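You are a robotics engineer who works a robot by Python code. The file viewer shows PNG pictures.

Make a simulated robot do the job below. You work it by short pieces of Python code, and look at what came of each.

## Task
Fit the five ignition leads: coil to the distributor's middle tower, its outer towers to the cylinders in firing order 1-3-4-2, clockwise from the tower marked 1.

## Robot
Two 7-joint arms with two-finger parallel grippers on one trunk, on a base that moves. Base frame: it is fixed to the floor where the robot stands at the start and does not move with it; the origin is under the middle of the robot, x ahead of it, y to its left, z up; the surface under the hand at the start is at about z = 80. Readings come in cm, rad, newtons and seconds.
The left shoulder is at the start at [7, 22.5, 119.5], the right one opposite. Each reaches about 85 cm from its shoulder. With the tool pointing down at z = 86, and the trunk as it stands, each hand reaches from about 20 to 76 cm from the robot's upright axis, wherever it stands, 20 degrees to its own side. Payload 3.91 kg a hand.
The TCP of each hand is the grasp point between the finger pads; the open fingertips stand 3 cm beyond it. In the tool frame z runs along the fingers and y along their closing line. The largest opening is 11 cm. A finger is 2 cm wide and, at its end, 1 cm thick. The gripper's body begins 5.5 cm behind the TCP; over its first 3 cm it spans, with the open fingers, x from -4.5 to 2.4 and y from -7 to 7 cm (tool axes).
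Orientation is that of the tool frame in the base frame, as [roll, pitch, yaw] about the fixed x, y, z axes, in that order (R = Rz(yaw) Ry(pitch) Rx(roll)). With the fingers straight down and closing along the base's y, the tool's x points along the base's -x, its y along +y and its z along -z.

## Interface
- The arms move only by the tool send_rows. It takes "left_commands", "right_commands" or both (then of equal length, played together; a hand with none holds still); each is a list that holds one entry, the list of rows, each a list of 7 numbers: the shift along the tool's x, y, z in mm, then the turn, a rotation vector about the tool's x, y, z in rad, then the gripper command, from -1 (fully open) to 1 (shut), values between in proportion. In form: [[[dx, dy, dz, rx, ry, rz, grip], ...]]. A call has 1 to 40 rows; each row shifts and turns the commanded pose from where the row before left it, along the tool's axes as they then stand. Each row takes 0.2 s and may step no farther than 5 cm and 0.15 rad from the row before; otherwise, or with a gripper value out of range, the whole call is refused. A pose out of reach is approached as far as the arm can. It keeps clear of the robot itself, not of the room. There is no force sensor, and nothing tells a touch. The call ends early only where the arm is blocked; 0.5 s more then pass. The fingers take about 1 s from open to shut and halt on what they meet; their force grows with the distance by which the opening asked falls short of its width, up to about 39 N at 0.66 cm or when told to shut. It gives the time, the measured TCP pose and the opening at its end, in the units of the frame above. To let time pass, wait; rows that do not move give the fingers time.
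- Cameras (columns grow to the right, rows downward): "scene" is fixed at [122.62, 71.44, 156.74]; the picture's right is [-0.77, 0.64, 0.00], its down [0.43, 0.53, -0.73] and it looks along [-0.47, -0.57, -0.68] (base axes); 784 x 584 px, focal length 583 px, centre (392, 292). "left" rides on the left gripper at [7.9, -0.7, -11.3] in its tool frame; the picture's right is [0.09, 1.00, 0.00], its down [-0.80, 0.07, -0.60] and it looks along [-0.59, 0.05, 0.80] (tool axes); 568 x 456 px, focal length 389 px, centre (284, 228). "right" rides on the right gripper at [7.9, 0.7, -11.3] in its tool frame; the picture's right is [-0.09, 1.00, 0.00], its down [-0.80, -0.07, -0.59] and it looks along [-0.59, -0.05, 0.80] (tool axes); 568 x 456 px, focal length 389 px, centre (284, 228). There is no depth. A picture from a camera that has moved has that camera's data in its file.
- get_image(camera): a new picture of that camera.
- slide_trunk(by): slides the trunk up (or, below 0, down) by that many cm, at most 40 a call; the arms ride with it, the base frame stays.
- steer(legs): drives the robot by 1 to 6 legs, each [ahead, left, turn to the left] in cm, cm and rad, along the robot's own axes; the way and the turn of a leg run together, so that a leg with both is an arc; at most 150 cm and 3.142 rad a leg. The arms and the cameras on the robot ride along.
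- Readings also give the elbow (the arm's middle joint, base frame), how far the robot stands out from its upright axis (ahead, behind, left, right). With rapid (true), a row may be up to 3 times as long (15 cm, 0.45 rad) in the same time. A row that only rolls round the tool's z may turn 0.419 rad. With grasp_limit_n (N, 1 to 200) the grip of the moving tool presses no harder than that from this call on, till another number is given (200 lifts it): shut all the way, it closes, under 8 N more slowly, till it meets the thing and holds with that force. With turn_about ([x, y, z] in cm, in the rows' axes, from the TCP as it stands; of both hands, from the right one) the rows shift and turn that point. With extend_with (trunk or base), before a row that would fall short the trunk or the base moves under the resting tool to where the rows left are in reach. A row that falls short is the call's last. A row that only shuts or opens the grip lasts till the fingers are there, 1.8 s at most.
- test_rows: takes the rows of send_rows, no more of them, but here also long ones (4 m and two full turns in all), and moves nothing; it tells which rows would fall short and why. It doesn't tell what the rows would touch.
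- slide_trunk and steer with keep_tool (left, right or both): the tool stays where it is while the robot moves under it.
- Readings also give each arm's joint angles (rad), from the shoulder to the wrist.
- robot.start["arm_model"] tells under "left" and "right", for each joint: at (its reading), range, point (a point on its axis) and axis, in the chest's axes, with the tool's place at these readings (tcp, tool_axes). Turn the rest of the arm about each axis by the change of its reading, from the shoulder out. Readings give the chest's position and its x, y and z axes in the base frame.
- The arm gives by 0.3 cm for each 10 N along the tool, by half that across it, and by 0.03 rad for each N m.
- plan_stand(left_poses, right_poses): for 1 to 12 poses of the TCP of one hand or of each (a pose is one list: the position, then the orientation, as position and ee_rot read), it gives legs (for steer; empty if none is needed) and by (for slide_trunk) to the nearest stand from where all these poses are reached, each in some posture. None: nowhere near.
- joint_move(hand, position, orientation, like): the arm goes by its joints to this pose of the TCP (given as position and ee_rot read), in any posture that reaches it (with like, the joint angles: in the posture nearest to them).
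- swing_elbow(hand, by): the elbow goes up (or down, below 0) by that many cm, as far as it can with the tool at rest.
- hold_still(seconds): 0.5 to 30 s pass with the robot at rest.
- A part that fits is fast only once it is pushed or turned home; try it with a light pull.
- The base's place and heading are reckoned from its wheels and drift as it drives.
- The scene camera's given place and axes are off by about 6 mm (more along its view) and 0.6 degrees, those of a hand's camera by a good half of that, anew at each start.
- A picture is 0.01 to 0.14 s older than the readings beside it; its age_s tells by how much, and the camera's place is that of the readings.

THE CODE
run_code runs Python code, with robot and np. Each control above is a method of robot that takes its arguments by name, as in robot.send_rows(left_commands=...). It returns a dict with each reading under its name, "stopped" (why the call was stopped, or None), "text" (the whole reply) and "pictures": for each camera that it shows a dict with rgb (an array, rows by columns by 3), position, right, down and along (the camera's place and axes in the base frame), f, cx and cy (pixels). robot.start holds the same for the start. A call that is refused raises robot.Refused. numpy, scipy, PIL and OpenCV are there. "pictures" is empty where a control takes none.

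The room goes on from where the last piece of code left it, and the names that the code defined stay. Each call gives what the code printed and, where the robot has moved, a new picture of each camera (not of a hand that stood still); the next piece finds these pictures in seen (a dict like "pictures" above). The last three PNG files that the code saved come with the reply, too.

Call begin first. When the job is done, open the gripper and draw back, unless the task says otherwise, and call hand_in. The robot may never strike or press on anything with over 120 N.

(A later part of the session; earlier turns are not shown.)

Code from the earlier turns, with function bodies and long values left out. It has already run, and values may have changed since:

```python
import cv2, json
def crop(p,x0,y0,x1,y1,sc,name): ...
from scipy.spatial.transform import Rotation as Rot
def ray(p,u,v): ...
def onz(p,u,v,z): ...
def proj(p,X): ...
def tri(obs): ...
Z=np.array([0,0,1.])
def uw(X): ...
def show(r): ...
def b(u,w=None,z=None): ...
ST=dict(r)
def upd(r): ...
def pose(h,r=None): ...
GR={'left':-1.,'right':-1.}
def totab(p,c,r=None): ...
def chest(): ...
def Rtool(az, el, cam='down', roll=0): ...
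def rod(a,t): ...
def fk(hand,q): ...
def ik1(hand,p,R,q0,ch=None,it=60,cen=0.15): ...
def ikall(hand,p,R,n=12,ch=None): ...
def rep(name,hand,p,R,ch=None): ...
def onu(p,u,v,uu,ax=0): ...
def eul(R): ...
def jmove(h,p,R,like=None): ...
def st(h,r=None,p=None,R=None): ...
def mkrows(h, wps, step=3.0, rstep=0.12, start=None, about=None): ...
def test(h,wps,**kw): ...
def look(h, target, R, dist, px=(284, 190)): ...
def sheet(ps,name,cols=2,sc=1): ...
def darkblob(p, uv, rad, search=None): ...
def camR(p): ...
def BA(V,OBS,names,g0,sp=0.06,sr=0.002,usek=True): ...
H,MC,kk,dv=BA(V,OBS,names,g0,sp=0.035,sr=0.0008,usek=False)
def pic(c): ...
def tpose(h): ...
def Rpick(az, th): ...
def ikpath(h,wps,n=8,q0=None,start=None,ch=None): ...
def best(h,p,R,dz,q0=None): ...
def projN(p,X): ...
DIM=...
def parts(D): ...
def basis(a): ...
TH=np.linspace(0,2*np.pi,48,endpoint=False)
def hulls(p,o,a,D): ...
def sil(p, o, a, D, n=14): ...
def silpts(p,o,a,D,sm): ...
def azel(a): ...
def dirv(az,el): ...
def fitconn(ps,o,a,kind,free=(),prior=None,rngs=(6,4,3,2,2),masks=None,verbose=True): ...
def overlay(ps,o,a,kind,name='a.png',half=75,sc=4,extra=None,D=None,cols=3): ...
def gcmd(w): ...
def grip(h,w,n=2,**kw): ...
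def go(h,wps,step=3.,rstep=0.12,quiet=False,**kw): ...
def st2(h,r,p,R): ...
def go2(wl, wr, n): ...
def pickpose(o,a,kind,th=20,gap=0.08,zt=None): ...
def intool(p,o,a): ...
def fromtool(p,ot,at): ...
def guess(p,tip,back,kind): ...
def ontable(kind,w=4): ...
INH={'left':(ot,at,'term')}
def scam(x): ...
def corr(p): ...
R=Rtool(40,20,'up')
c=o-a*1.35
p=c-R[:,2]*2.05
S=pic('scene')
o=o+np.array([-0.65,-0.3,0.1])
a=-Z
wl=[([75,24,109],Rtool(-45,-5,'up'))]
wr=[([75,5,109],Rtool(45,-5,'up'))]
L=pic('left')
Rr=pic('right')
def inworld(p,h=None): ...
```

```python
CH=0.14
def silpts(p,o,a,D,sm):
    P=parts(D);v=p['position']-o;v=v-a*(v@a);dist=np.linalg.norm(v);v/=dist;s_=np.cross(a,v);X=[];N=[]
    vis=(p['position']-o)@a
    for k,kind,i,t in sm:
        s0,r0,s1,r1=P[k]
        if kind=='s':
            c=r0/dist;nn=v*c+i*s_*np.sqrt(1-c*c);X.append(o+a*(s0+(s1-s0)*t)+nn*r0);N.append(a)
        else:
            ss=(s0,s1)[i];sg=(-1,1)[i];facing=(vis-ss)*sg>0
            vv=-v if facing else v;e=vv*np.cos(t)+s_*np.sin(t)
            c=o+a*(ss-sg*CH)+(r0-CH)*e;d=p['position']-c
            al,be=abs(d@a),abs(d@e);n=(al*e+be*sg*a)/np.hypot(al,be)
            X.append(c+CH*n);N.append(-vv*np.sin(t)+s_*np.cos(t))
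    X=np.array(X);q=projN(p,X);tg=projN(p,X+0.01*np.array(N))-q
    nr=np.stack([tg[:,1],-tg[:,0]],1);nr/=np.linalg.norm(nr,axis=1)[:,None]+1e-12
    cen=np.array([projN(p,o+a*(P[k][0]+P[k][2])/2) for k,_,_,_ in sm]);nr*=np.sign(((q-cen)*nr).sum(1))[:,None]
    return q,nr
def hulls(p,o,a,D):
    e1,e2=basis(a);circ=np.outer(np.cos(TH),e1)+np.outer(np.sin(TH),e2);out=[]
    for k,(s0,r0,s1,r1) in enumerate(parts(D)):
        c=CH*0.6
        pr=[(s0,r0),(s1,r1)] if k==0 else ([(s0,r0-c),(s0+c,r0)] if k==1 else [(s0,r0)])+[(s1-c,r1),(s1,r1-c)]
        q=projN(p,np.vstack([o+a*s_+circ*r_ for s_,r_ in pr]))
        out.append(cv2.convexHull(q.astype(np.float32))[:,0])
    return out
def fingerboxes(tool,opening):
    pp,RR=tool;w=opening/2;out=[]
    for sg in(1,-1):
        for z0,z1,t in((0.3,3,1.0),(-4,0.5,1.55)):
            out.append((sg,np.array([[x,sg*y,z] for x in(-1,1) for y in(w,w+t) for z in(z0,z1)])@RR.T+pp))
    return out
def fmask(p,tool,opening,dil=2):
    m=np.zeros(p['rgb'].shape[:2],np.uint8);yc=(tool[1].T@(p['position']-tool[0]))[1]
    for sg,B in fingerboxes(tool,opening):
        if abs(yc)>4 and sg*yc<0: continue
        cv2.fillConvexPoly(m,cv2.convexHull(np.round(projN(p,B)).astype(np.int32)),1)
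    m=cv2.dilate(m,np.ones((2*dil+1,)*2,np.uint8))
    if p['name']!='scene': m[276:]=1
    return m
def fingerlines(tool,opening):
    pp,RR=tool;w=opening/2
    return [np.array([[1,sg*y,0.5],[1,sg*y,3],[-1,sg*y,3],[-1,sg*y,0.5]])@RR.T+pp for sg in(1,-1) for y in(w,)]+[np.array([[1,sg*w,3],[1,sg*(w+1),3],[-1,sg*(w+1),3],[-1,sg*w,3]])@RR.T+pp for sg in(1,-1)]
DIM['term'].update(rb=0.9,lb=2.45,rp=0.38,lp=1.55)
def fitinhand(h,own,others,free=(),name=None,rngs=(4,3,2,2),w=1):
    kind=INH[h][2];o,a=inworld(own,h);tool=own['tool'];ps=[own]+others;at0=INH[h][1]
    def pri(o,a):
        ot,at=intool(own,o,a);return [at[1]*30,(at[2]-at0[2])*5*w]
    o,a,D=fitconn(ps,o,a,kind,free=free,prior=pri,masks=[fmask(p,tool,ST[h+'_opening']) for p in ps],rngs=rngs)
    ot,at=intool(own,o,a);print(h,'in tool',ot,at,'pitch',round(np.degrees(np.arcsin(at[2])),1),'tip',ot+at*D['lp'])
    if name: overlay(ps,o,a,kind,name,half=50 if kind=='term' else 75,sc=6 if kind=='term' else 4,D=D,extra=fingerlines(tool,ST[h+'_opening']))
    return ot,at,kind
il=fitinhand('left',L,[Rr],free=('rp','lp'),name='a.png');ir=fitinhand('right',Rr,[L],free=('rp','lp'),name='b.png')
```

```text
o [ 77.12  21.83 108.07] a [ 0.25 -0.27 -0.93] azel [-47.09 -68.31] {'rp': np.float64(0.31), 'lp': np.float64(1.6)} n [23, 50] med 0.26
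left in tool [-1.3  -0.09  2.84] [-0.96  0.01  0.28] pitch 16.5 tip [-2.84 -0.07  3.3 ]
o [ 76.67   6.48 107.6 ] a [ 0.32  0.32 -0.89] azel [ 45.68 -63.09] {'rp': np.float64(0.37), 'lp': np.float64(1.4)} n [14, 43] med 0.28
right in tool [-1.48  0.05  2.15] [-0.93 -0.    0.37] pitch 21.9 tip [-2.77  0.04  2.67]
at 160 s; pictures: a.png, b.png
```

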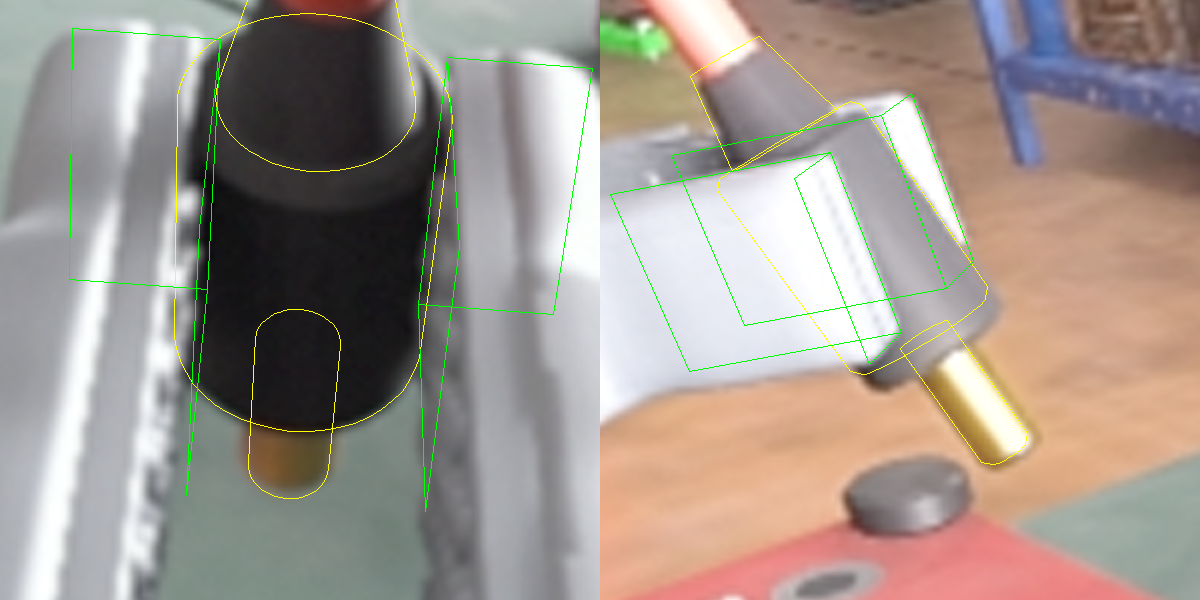

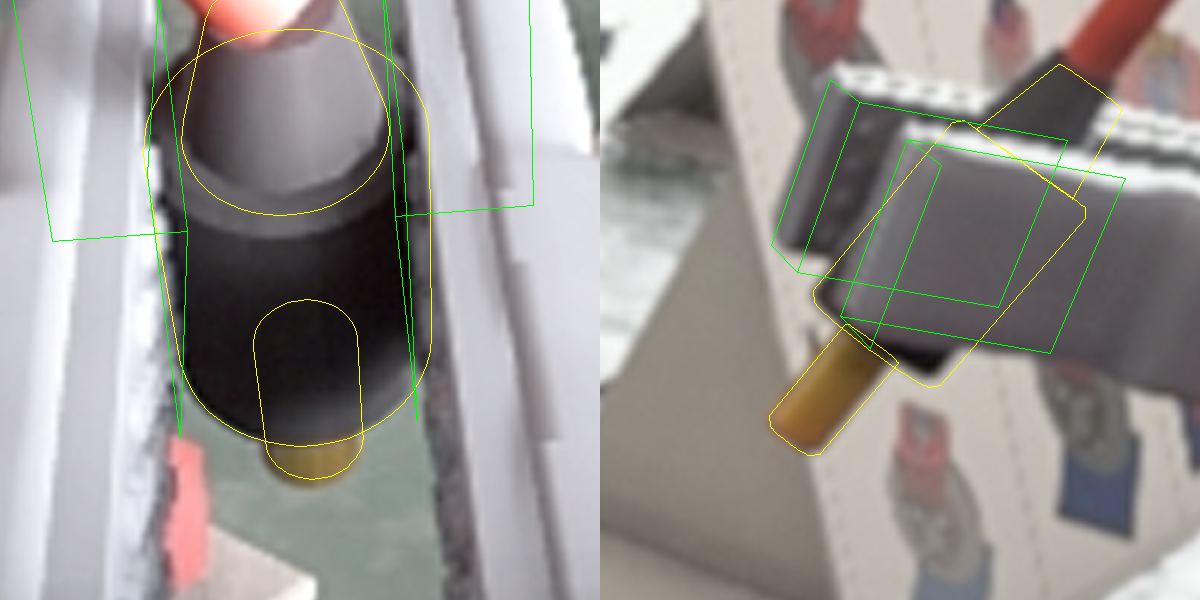

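```python
DIM['term'].update(rb=0.9,lb=2.4,rp=0.37,lp=1.5)
def setinh(h,tip,pitch,kind,ay=0):
    at=np.array([-np.cos(np.radians(pitch)),ay,np.sin(np.radians(pitch))]);at/=np.linalg.norm(at)
    INH[h]=(np.array(tip)-at*DIM[kind]['lp'],at,kind)
setinh('left',[-2.72,-0.08,3.31],19.5,'term');setinh('right',[-2.82,0.04,2.69],21.5,'term')
def tipT(h): ot,at,kind=INH[h];return ot+at*DIM[kind]['lp']
def inspose(h,hole,az,hgt):
    ot,at,kind=INH[h];R=Rtool(az,np.degrees(np.arcsin(at[2])),'up')
    aw=R@at;ax=np.cross(aw,-Z);R=Rot.from_rotvec(ax).as_matrix()@R
    return np.array(hole)+Z*hgt-R@tipT(h),R
wl=[inspose('left',H['TC'],-50,9)];wr=[inspose('right',H['COIL'],35,6)]
ikpath('left',wl);ikpath('right',wr)
go2(wl,wr,[14])
go('right',[inspose('right',H['COIL'],35,2)],step=1)
def circ(c,r): return np.array(c)+r*np.stack([np.cos(TH),np.sin(TH),0*TH],1)
def holeoff(h,hole,name='a.png',others=(),search=8,rad=None):
    p=pic(h);kind=INH[h][2];o,a=inworld(p);tip=o+a*DIM[kind]['lp']
    rad=rad or (0.41 if kind=='term' else 0.8);d=(hole-p['position'])@p['along']
    bb=darkblob(p,proj(p,hole),rad*0.9*389/d,search=search);X=None
    if bb: X=onz(p,*bb[1],hole[2]);print('hole seen',X-hole,'score',round(bb[0]),'r',round(bb[3]*d/389,2),'| hole-tip',X-tip,'tilt',np.degrees(a[:2]))
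    else: print('hole not found; model hole-tip',hole-tip,'tilt',np.degrees(a[:2]))
    ps=[p]+[pic(c) for c in others]
    if name: overlay(ps,o,a,kind,name,half=75,sc=4,extra=[circ(hole if X is None else X,rad),np.r_[tip[:2],hole[2]]])
    return p,X,tip
p,X,tip=holeoff('right',H['COIL'],others=['left','scene'])
```

```text
[ 84.4   14.35 104.95] [ 1.43  0.33 -1.54  1.33 -0.28 -0.16 -1.65] err 0.0 mar 0.64 elbow [ 52.35  57.16 115.16]
   [ 84.53  -2.62 101.92] [ 1.32  1.18 -1.47  1.52 -0.27  0.23 -1.76] err 0.0 mar 0.66 elbow [ 36.31 -22.55 115.97]
left p=[ 84.49  14.33 104.92] open=1.55 q=[ 1.71  0.29 -1.94  1.36 -0.07 -0.13 -1.31] t=163.0 err=[ 0.08 -0.03 -0.03] rot=[-0.03 -0.17  0.12]
right p=[ 84.49  -2.45 101.97] open=1.53 q=[ 1.82  1.15 -2.15  1.55 -0.02  0.25 -1.56] t=163.0 err=[-0.05  0.17  0.06] rot=[-0.17 -0.07  0.23]
right p=[84.55 -2.67 97.9 ] open=1.53 q=[ 1.72  1.11 -2.17  1.5   0.1   0.24 -1.56] t=164.5 err=[ 0.01 -0.05 -0.01] rot=[ 0.   -0.06 -0.06]
hole seen [ 0.01 -0.03  0.  ] score 96 r 0.42 | hole-tip [-0.01  0.01 -1.99] tilt [0.06 0.  ]
at 164 s; pictures: scene, right, left, a.png
```

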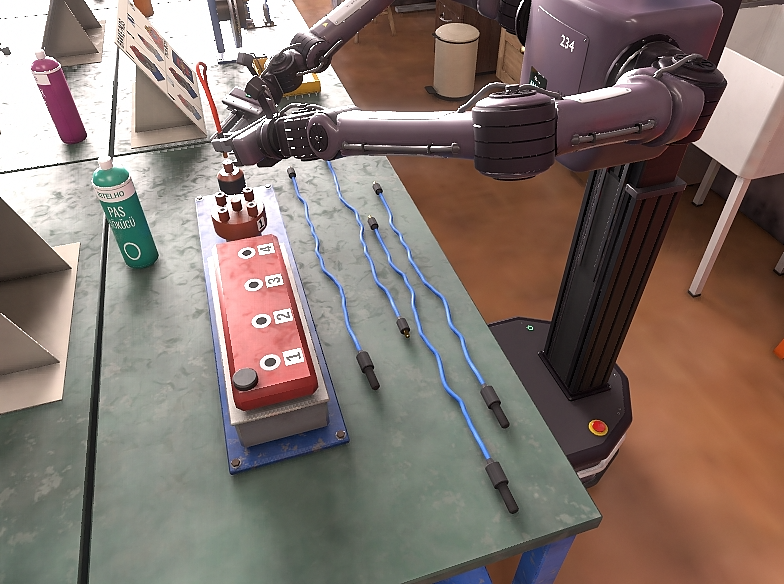

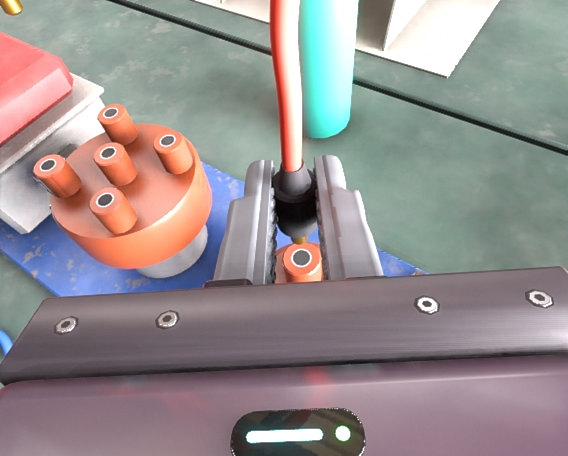

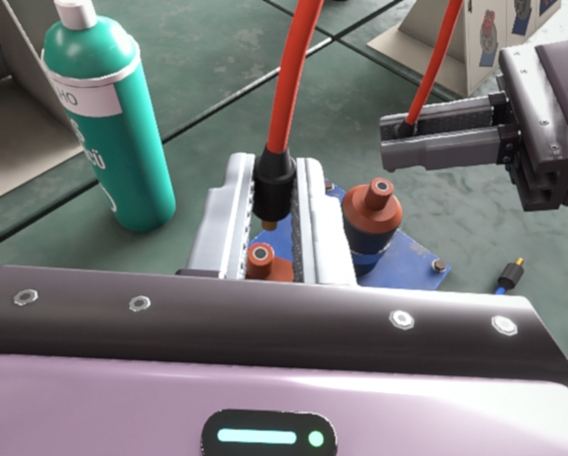

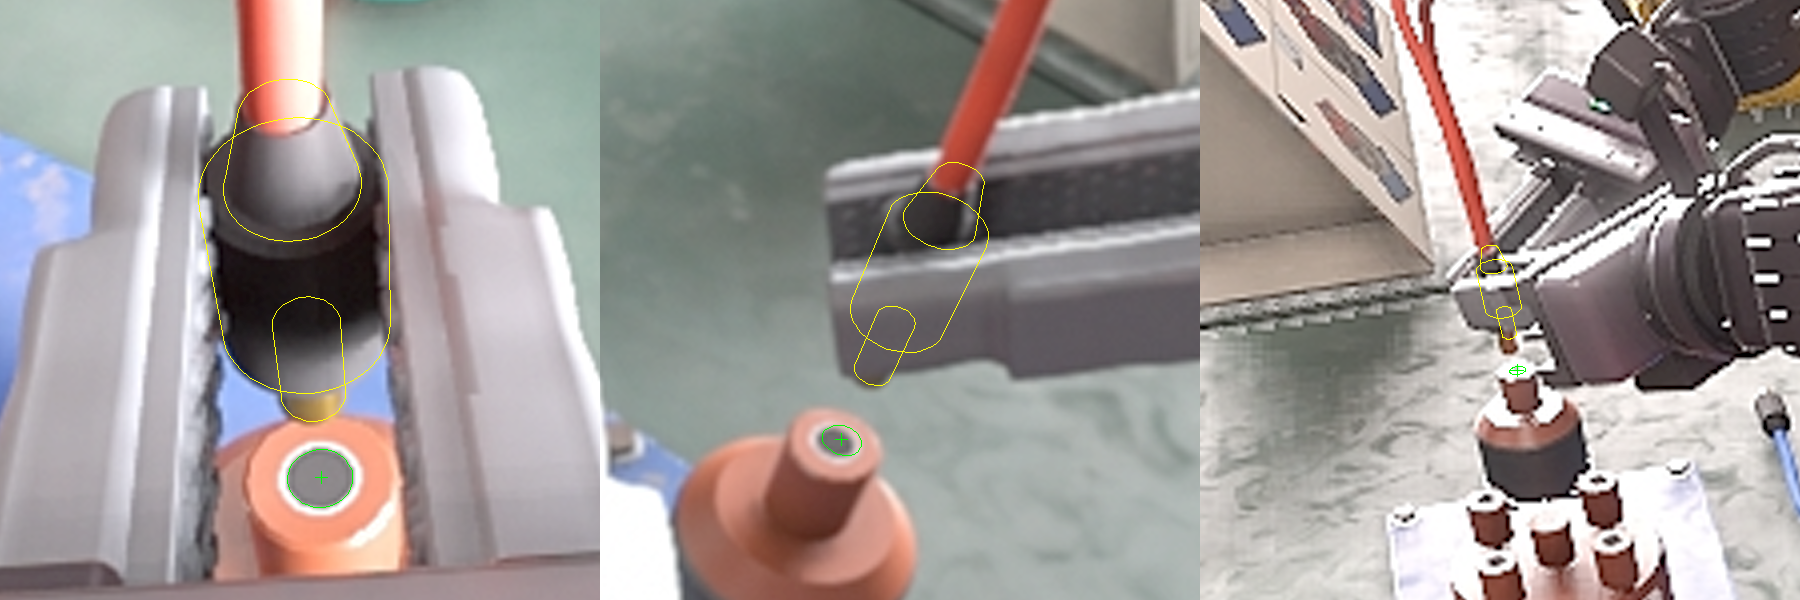

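```python
def rel(h,d,step=0.3,rot=None,**kw):
    p,R=tpose(h);d=np.array(d,float);n=int(max(1,np.ceil(np.linalg.norm(d)/step)))
    rows=[[float(x) for x in(*(R.T@d*10/n),0,0,0,GR[h])]]*n
    r=upd(robot.send_rows(**{h+'_commands':[rows]},**kw))
    p2,R2=tpose(h);print(h,'moved',p2-p,'asked',d,'rot',np.degrees(Rot.from_matrix(R2@R.T).as_rotvec()),'open',ST[h+'_opening'],r.get('stopped') or '')
    return r
def tipnow(h,hole):
    p=pic(h);o,a=inworld(p);t=o+a*DIM[INH[h][2]]['lp']-hole;print('   tip-hole',t,'tilt',np.degrees(a[:2]));return p
rel('right',[0,0,-1.2]);p1=tipnow('right',H['COIL'])
rel('right',[0,0,-0.6]);p2=tipnow('right',H['COIL'])
rel('right',[0,0,-0.8],step=0.2);p3=tipnow('right',H['COIL'])
def strip(ps,name='a.png',box=(220,140,360,290),sc=4): sheet([(255*(p['rgb'][box[1]:box[3],box[0]:box[2]]/255.)**0.75).astype(np.uint8) for p in ps],name,cols=min(4,len(ps)),sc=sc)
strip([p1,p2,p3])
```

```text
right moved [ 0.02  0.02 -1.29] asked [ 0.   0.  -1.2] rot [-0.03  0.09  0.04] open 1.53 
   tip-hole [ 0.04 -0.03  0.7 ] tilt [-0.03 -0.03]
right moved [ 0.03  0.1  -0.5 ] asked [ 0.   0.  -0.6] rot [-0.01  0.03  0.05] open 1.53 
   tip-hole [0.06 0.07 0.19] tilt [-0.06 -0.04]
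right moved [-0.01 -0.08 -0.56] asked [ 0.   0.  -0.8] rot [ 0.09 -0.33  0.04] open 1.53 
   tip-hole [ 0.07 -0.01 -0.36] tilt [0.27 0.05]
at 167 s; pictures: scene, right, a.png
```

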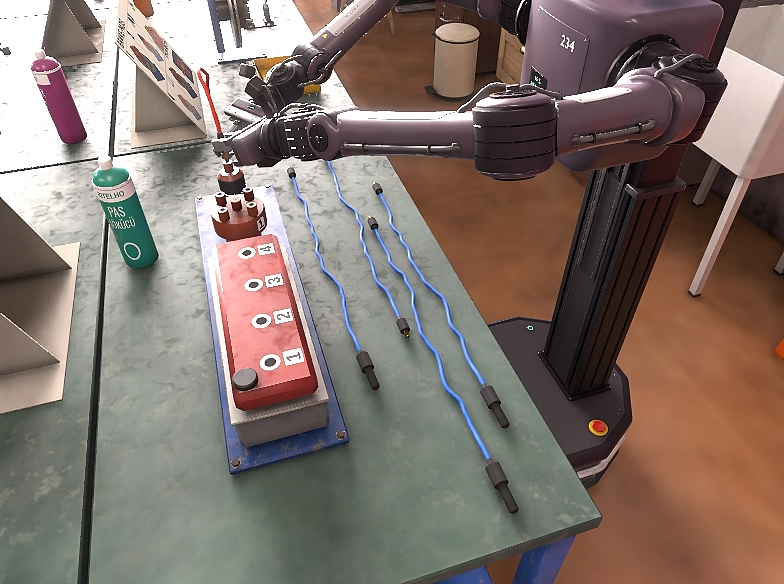

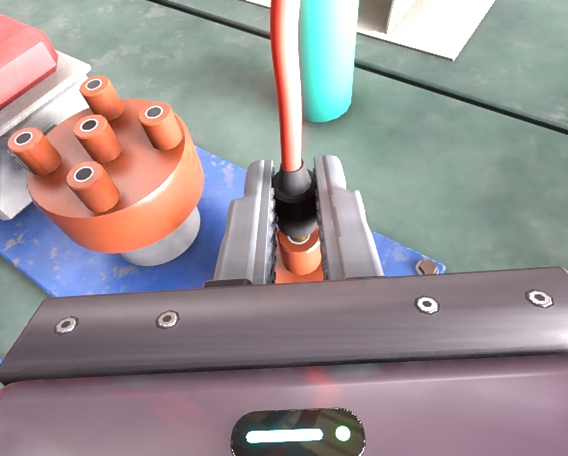

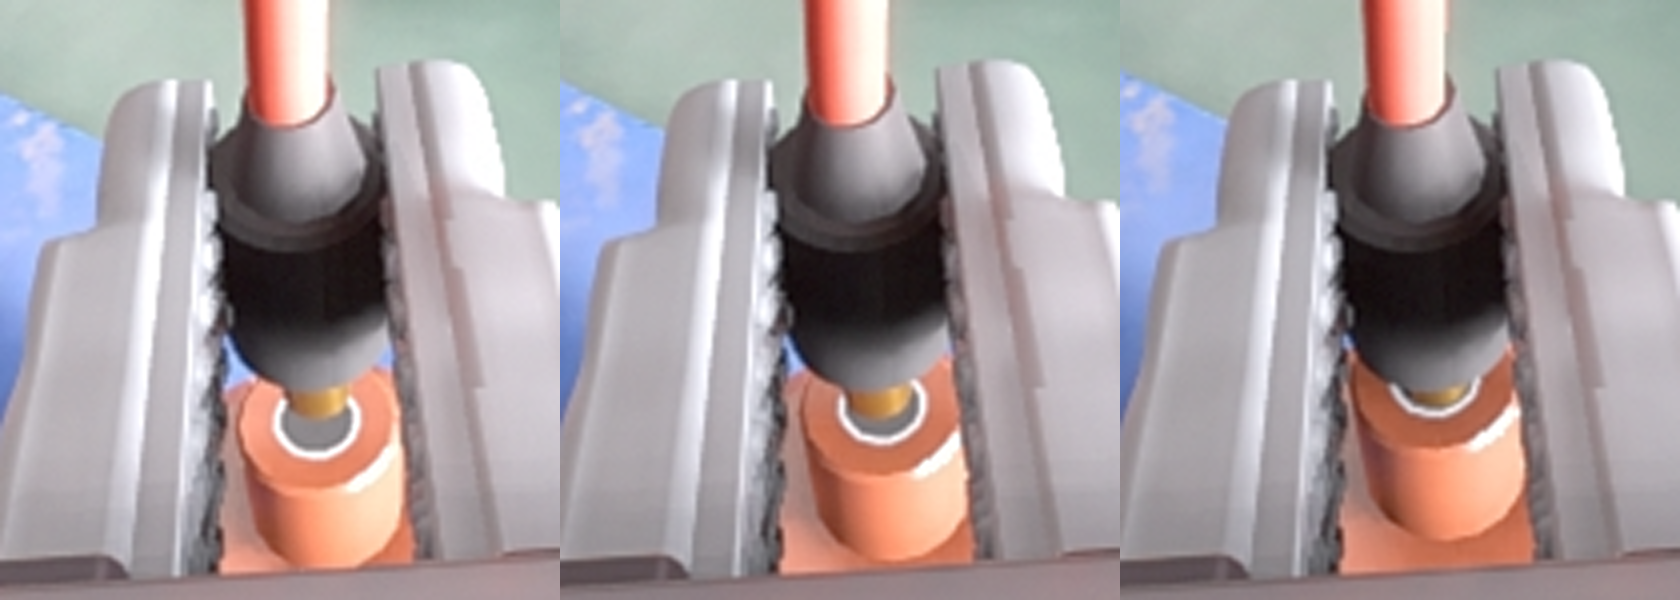

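```python
ps=[]
for i in range(3):
    rel('right',[0,0,-0.4],step=0.2);ps.append(tipnow('right',H['COIL']))
strip(ps)
```

```text
right moved [ 0.09 -0.09 -0.47] asked [ 0.   0.  -0.4] rot [ 0.14 -0.1  -0.13] open 1.53 
   tip-hole [ 0.17 -0.09 -0.82] tilt [0.37 0.19]
right moved [-0.04  0.12 -0.17] asked [ 0.   0.  -0.4] rot [ 0.01 -0.2   0.06] open 1.53 
   tip-hole [ 0.14  0.03 -0.98] tilt [0.58 0.2 ]
right moved [ 0.05 -0.01  0.01] asked [ 0.   0.  -0.4] rot [ 0.08 -0.33  0.05] open 1.53 
   tip-hole [ 0.21  0.02 -0.97] tilt [0.9  0.28]
at 170 s; pictures: scene, right, a.png
```

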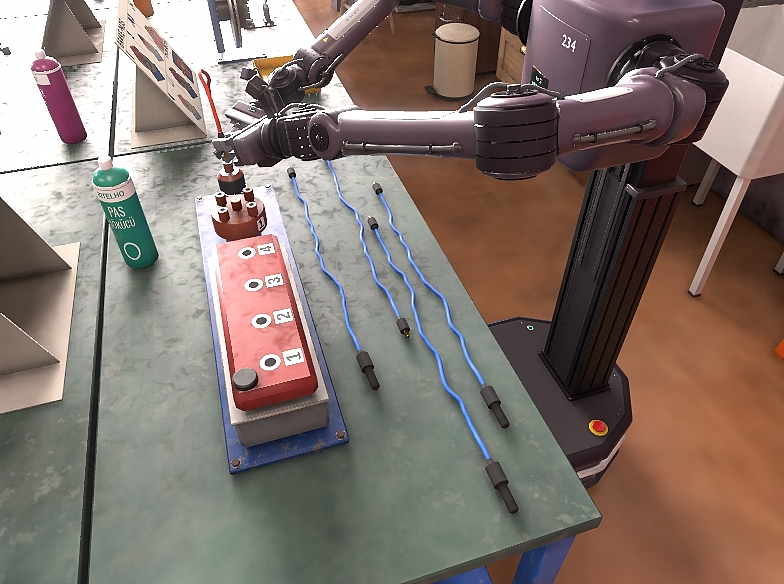

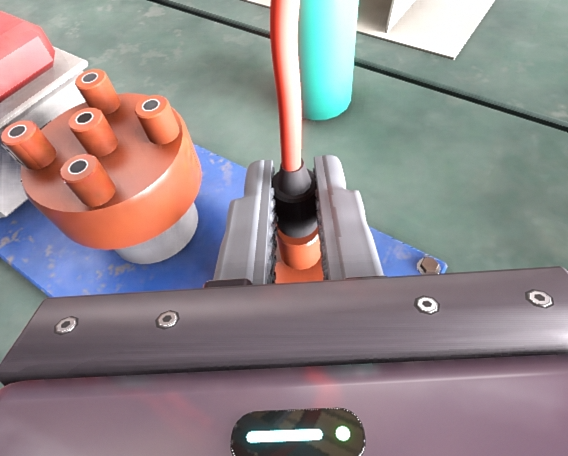

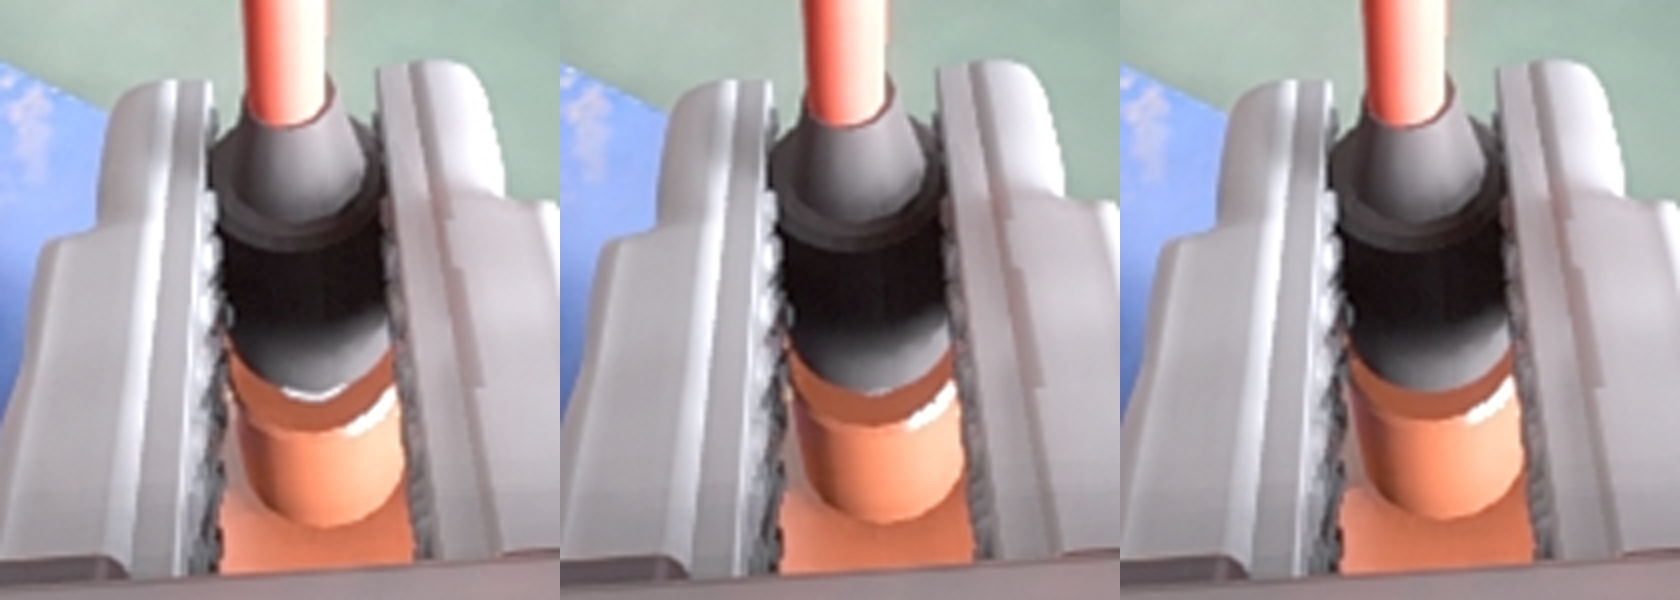

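```python
ps=[pic('right')];c,C=chest()
def fkpose(h):
    c,C=chest();T,Rt,_,_=fk(h,ST[h+'_joint angles']);return C@T+c,C@Rt
print(ST['right_joint angles'],fkpose('right')[0],tpose('right')[0],ST['chest position'],ST['chest axes'][0])
for i in range(2):
    rel('right',[0,0,-0.25],step=0.13);ps.append(tipnow('right',H['COIL']));print(ST['right_joint angles'],fkpose('right')[0],tpose('right')[0],ST['chest position'],ST['chest axes'][0])
strip(ps)
```

```text
[1.613, 1.073, -2.161, 1.435, 0.199, 0.244, -1.571] [84.23 -2.56 95.02] [84.69 -2.62 94.93] [25.71, 18.65, 119.25] [0.9259, -0.3778, -0.0032]
right moved [-0.13 -0.01 -0.39] asked [ 0.    0.   -0.25] rot [ 0.01  0.21 -0.11] open 1.53 
   tip-hole [ 0.07  0.02 -1.36] tilt [0.7  0.29]
[1.604, 1.07, -2.159, 1.428, 0.204, 0.246, -1.571] [84.27 -2.63 94.69] [84.56 -2.62 94.54] [25.74, 18.64, 119.24] [0.9259, -0.3777, -0.0035]
right moved [ 0.05 -0.08 -0.14] asked [ 0.    0.   -0.25] rot [ 0.1  -0.24 -0.02] open 1.53 
   tip-hole [ 0.13 -0.06 -1.49] tilt [0.94 0.4 ]
[1.599, 1.068, -2.159, 1.426, 0.209, 0.246, -1.573] [84.21 -2.58 94.55] [84.61 -2.7  94.4 ] [25.7, 18.67, 119.25] [0.9259, -0.3778, -0.0031]
at 172 s; pictures: scene, right, a.png
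```

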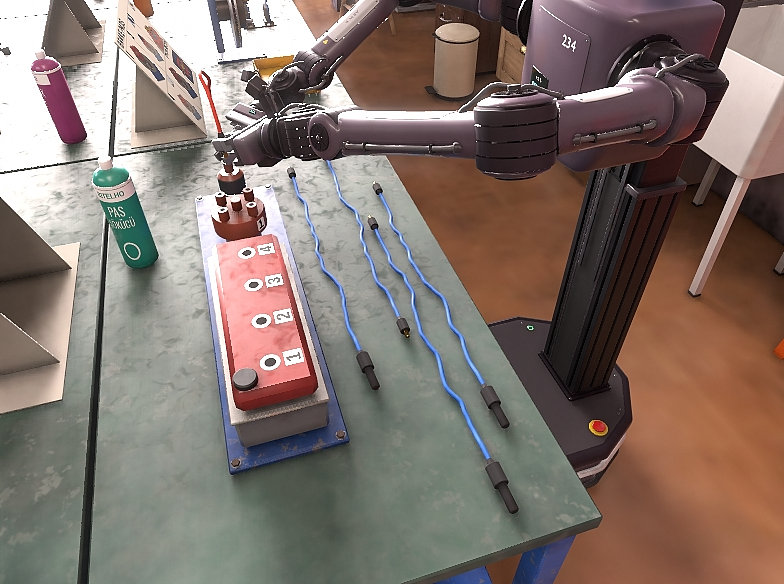

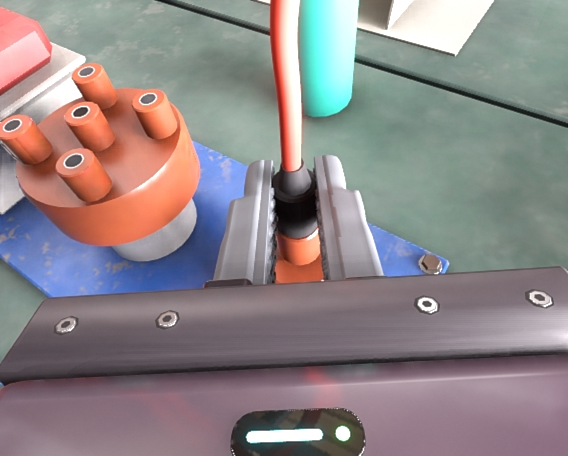

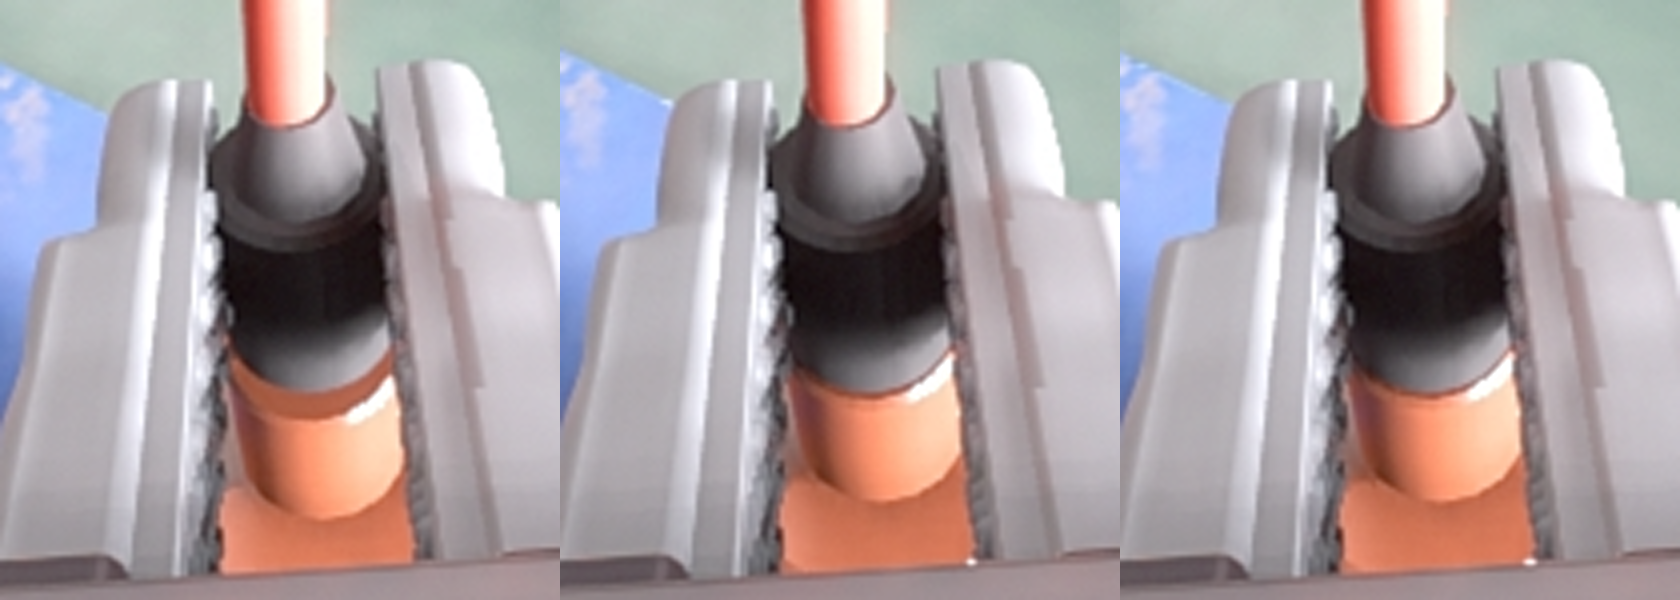

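```python
ps=[]
rel('right',[0,0,0.85],step=0.3);ps.append(tipnow('right',H['COIL']))
rel('right',[0,0,0.5],step=0.25);ps.append(tipnow('right',H['COIL']))
rel('right',[0,0,-0.6],step=0.3);ps.append(tipnow('right',H['COIL']))
strip(ps)
```

```text
right moved [-0.04  0.06 -0.01] asked [0.   0.   0.85] rot [-0.25  0.63  0.01] open 1.53 
   tip-hole [ 0.05 -0.01 -1.51] tilt [0.31 0.14]
right moved [0.08 0.14 0.08] asked [0.  0.  0.5] rot [-0.16  0.61 -0.  ] open 1.53 
   tip-hole [ 0.09  0.11 -1.44] tilt [-0.3  -0.01]
right moved [-0.14 -0.15  0.02] asked [ 0.   0.  -0.6] rot [ 0.15 -0.57  0.06] open 1.53 
   tip-hole [-0.01 -0.03 -1.41] tilt [0.28 0.13]
at 174 s; pictures: scene, a.png
```

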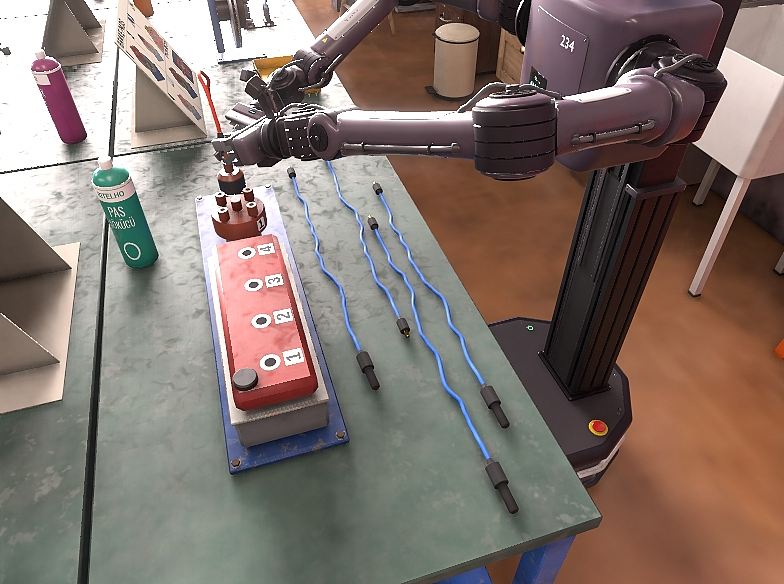

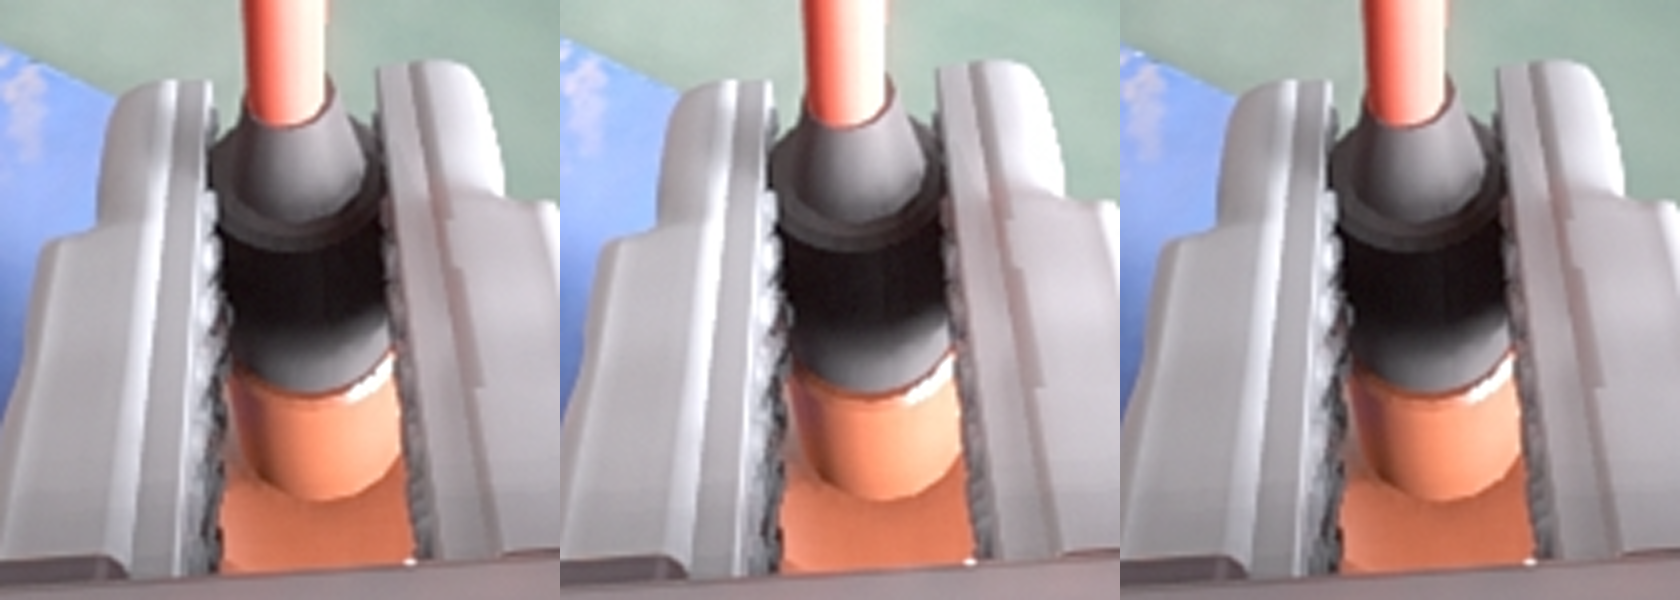

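```python
def release(h,w=3.6,back=5,up=2):
    grip(h,w);p,R=tpose(h);go(h,[(p-R[:,2]*back+Z*up*0.3,R),(p-R[:,2]*(back+3)+Z*up,R)],step=1.5)
release('right')
go('right',[([74,0,98],Rtool(45,-5,'up'))])
go('left',[inspose('left',H['TC'],-50,2)],step=1)
p,X,tip=holeoff('left',H['TC'],others=['right','scene'])
```

```text
right p=[84.63 -2.63 94.29] open=3.64 q=[ 1.61  1.08 -2.15  1.44  0.19  0.24 -1.58] t=175.0
right p=[78.48 -6.91 99.12] open=3.64 q=[ 1.78  1.38 -2.15  1.68 -0.01  0.29 -1.69] t=176.9 err=[ 0.04 -0.03 -0.07] rot=[-0.16 -0.07  0.09]
right p=[74.06  0.08 98.06] open=3.64 q=[ 1.38  1.26 -2.15  1.65  0.8   0.43 -1.66] t=178.9 err=[0.06 0.08 0.06] rot=[-0.01  0.43 -0.09]
left p=[84.24 14.36 97.91] open=1.55 q=[ 1.57  0.26 -2.    1.28  0.06 -0.13 -1.41] t=181.6 err=[-0.16  0.01 -0.04] rot=[ 0.04  0.09 -0.4 ]
hole seen [-0.11 -0.    0.  ] score 90 r 0.41 | hole-tip [ 0.07 -0.01 -1.95] tilt [-0.09  0.04]
at 182 s; pictures: scene, right, left, a.png
```

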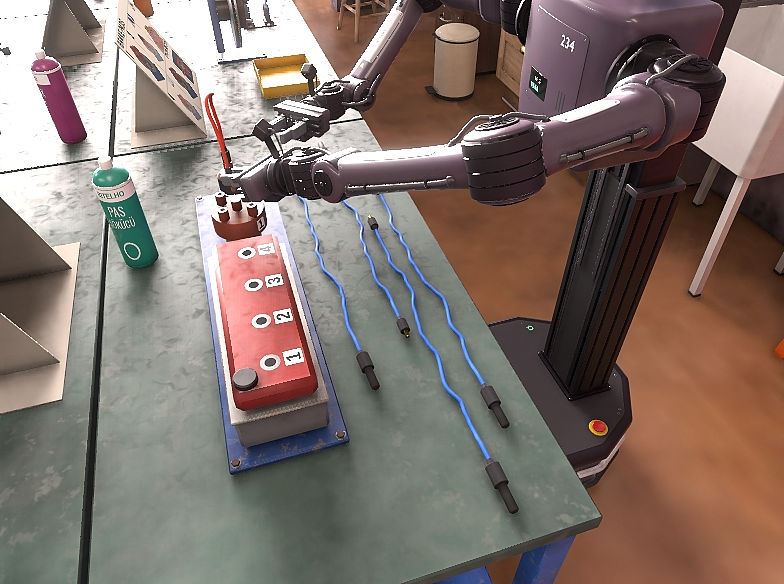

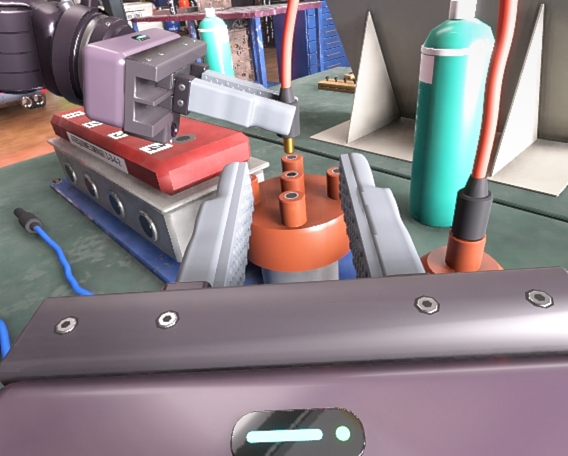

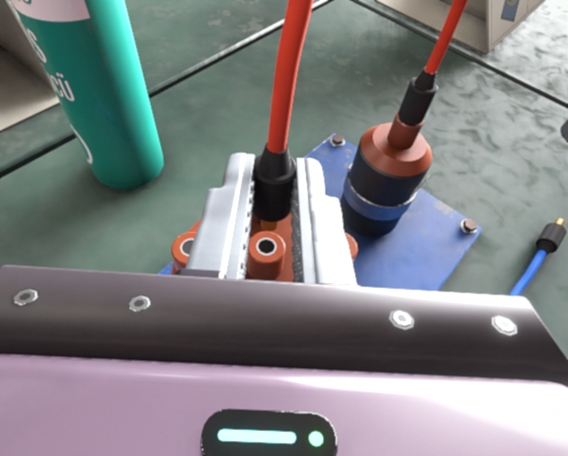

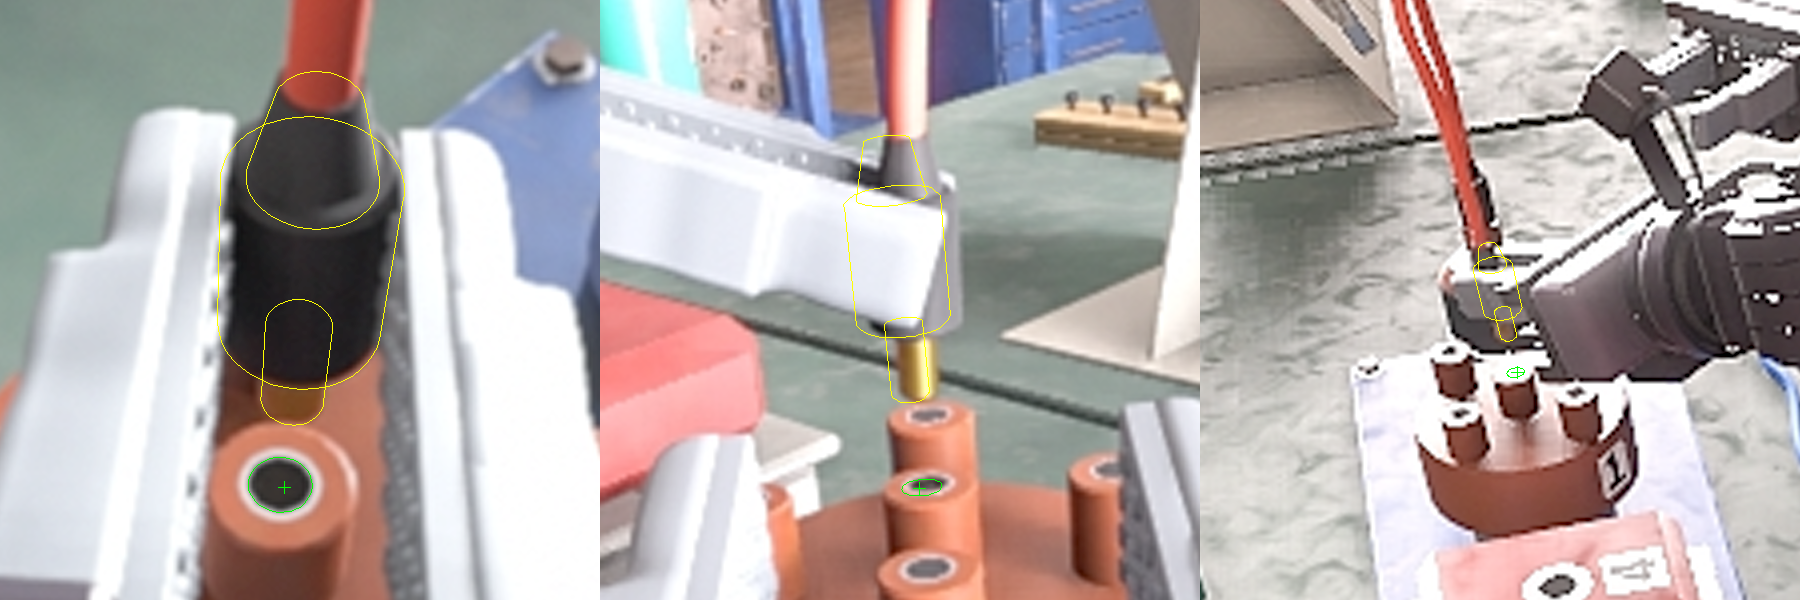

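```python
def depth(h,hole):
    p=pic(h);o,a=inworld(p);t=o+a*DIM[INH[h][2]]['lp']-hole
    pp,RR=pose(h);t2=pp+RR@tipT(h)-hole
    return p,(t+t2)/2,np.degrees(a[:2])
def push(h,hole,z0,steps,maxlag=1.45):
    ps=[];zc=z0
    for zt in steps:
        p,R=tpose(h);d=np.array([0,0,zt-zc]);n=int(max(1,np.ceil(abs(zt-zc)/0.2)))
        r=upd(robot.send_rows(**{h+'_commands':[[[float(x) for x in(*(R.T@d*10/n),0,0,0,GR[h])]]*n]}));zc=zt
        p,t,tl=depth(h,hole);ps.append(p);lag=t[2]-zc
        print(f'cmd {zc:.2f} tip',t,f'lag {lag:.2f} tilt',tl,ST[h+'_opening'],r.get('stopped') or '')
        if r.get('stopped') or lag>maxlag or (t[2]>-0.15 and lag>0.45): print('halt');break
    return ps,zc
rel('left',[0.03,0.04,0])
ps,zc=push('left',H['TC'],1.97,[0.3,-0.6,-1.5,-2.0,-2.35]);strip(ps,box=(205,140,345,290))
```

```text
left moved [ 0.11  0.16 -0.02] asked [0.03 0.04 0.  ] rot [ 0.03 -0.1   0.05] open 1.55 
cmd 0.30 tip [-0.09 -0.04  0.31] lag 0.01 tilt [0.   0.07] 1.55 
cmd -0.60 tip [-0.06  0.1  -0.28] lag 0.32 tilt [ 0.13 -0.16] 1.55 
cmd -1.50 tip [-0.02  0.1  -0.87] lag 0.63 tilt [ 0.39 -0.56] 1.55 
cmd -2.00 tip [ 0.05  0.1  -0.98] lag 1.02 tilt [ 0.76 -1.04] 1.55 
cmd -2.35 tip [ 0.03  0.13 -1.24] lag 1.11 tilt [ 0.72 -0.86] 1.55
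at 188 s; pictures: scene, left
```

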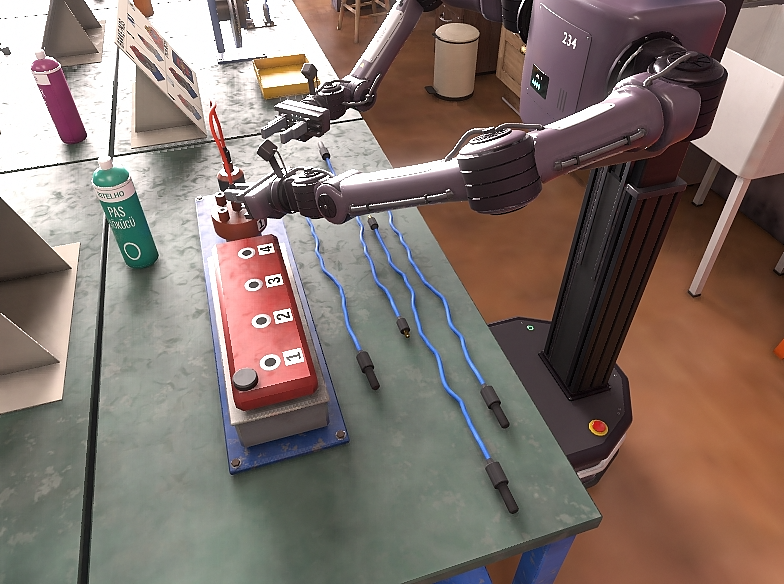

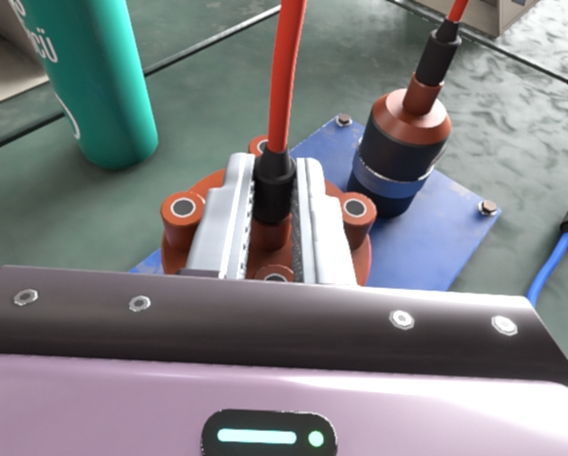

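```python
def zoom(p,X,half=45,sc=6):
    c=projN(p,X);x0,y0=int(c[0]-half),int(c[1]-half)
    im=cv2.warpAffine(p['rgb'],np.array([[sc,0,-x0*sc],[0,sc,-y0*sc]],float),(2*half*sc,2*half*sc),flags=cv2.INTER_CUBIC)
    return (255*(im/255.)**0.75).astype(np.uint8)
Rr=pic('right');sheet([zoom(Rr,H['TC']),zoom(Rr,H['COIL']),zoom(pic('left'),H['TC'])],'a.png',cols=3)
```

```text
at 188 s; pictures: a.png
```

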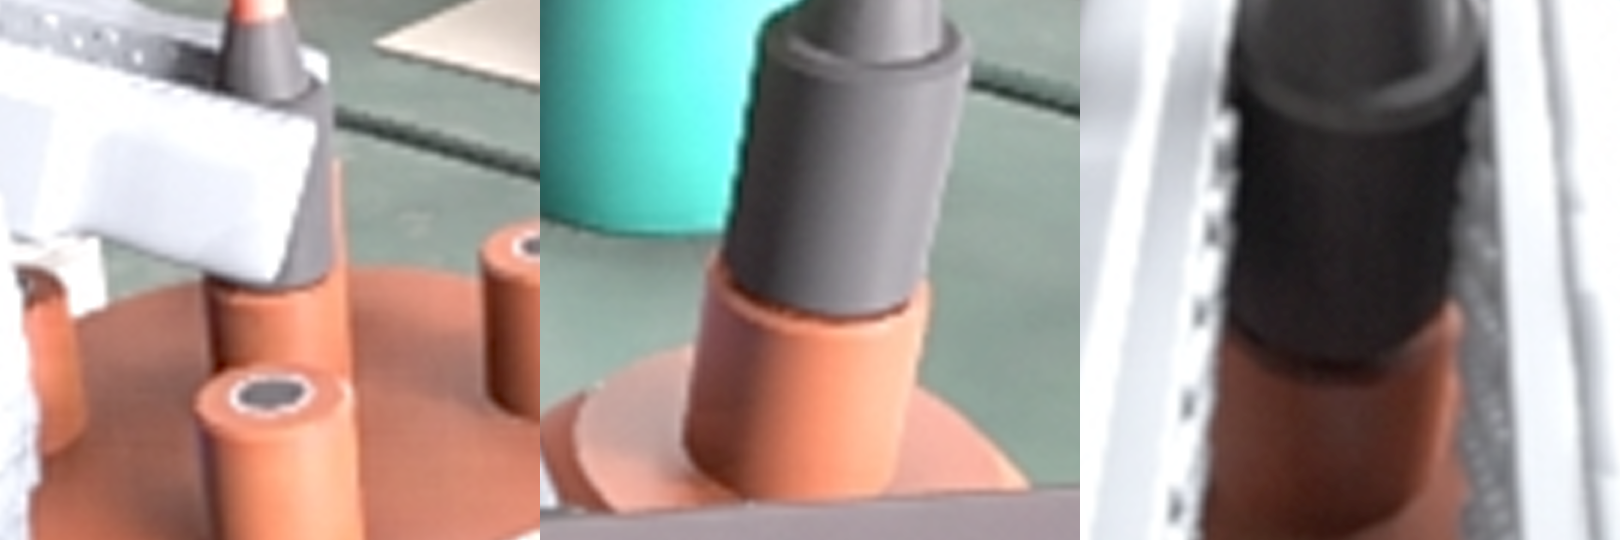

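```python
ims=[]
for z in(-2.55,-1.3,-0.8,-1.4):
    ps,zc=push('left',H['TC'],zc,[z]);ims.append(zoom(pic('right'),H['TC'],half=35))
sheet(ims,'a.png',cols=4)
```

```text
cmd -2.55 tip [ 0.05  0.12 -1.31] lag 1.24 tilt [ 1.01 -1.07] 1.55 
cmd -1.30 tip [-0.02  0.12 -1.28] lag 0.02 tilt [ 0.21 -0.23] 1.55 
cmd -0.80 tip [-0.02  0.01 -1.37] lag -0.57 tilt [-0.26  0.22] 1.55 
cmd -1.40 tip [-0.06 -0.01 -1.37] lag 0.03 tilt [ 0.14 -0.09] 1.55
at 192 s; pictures: scene, a.png
```

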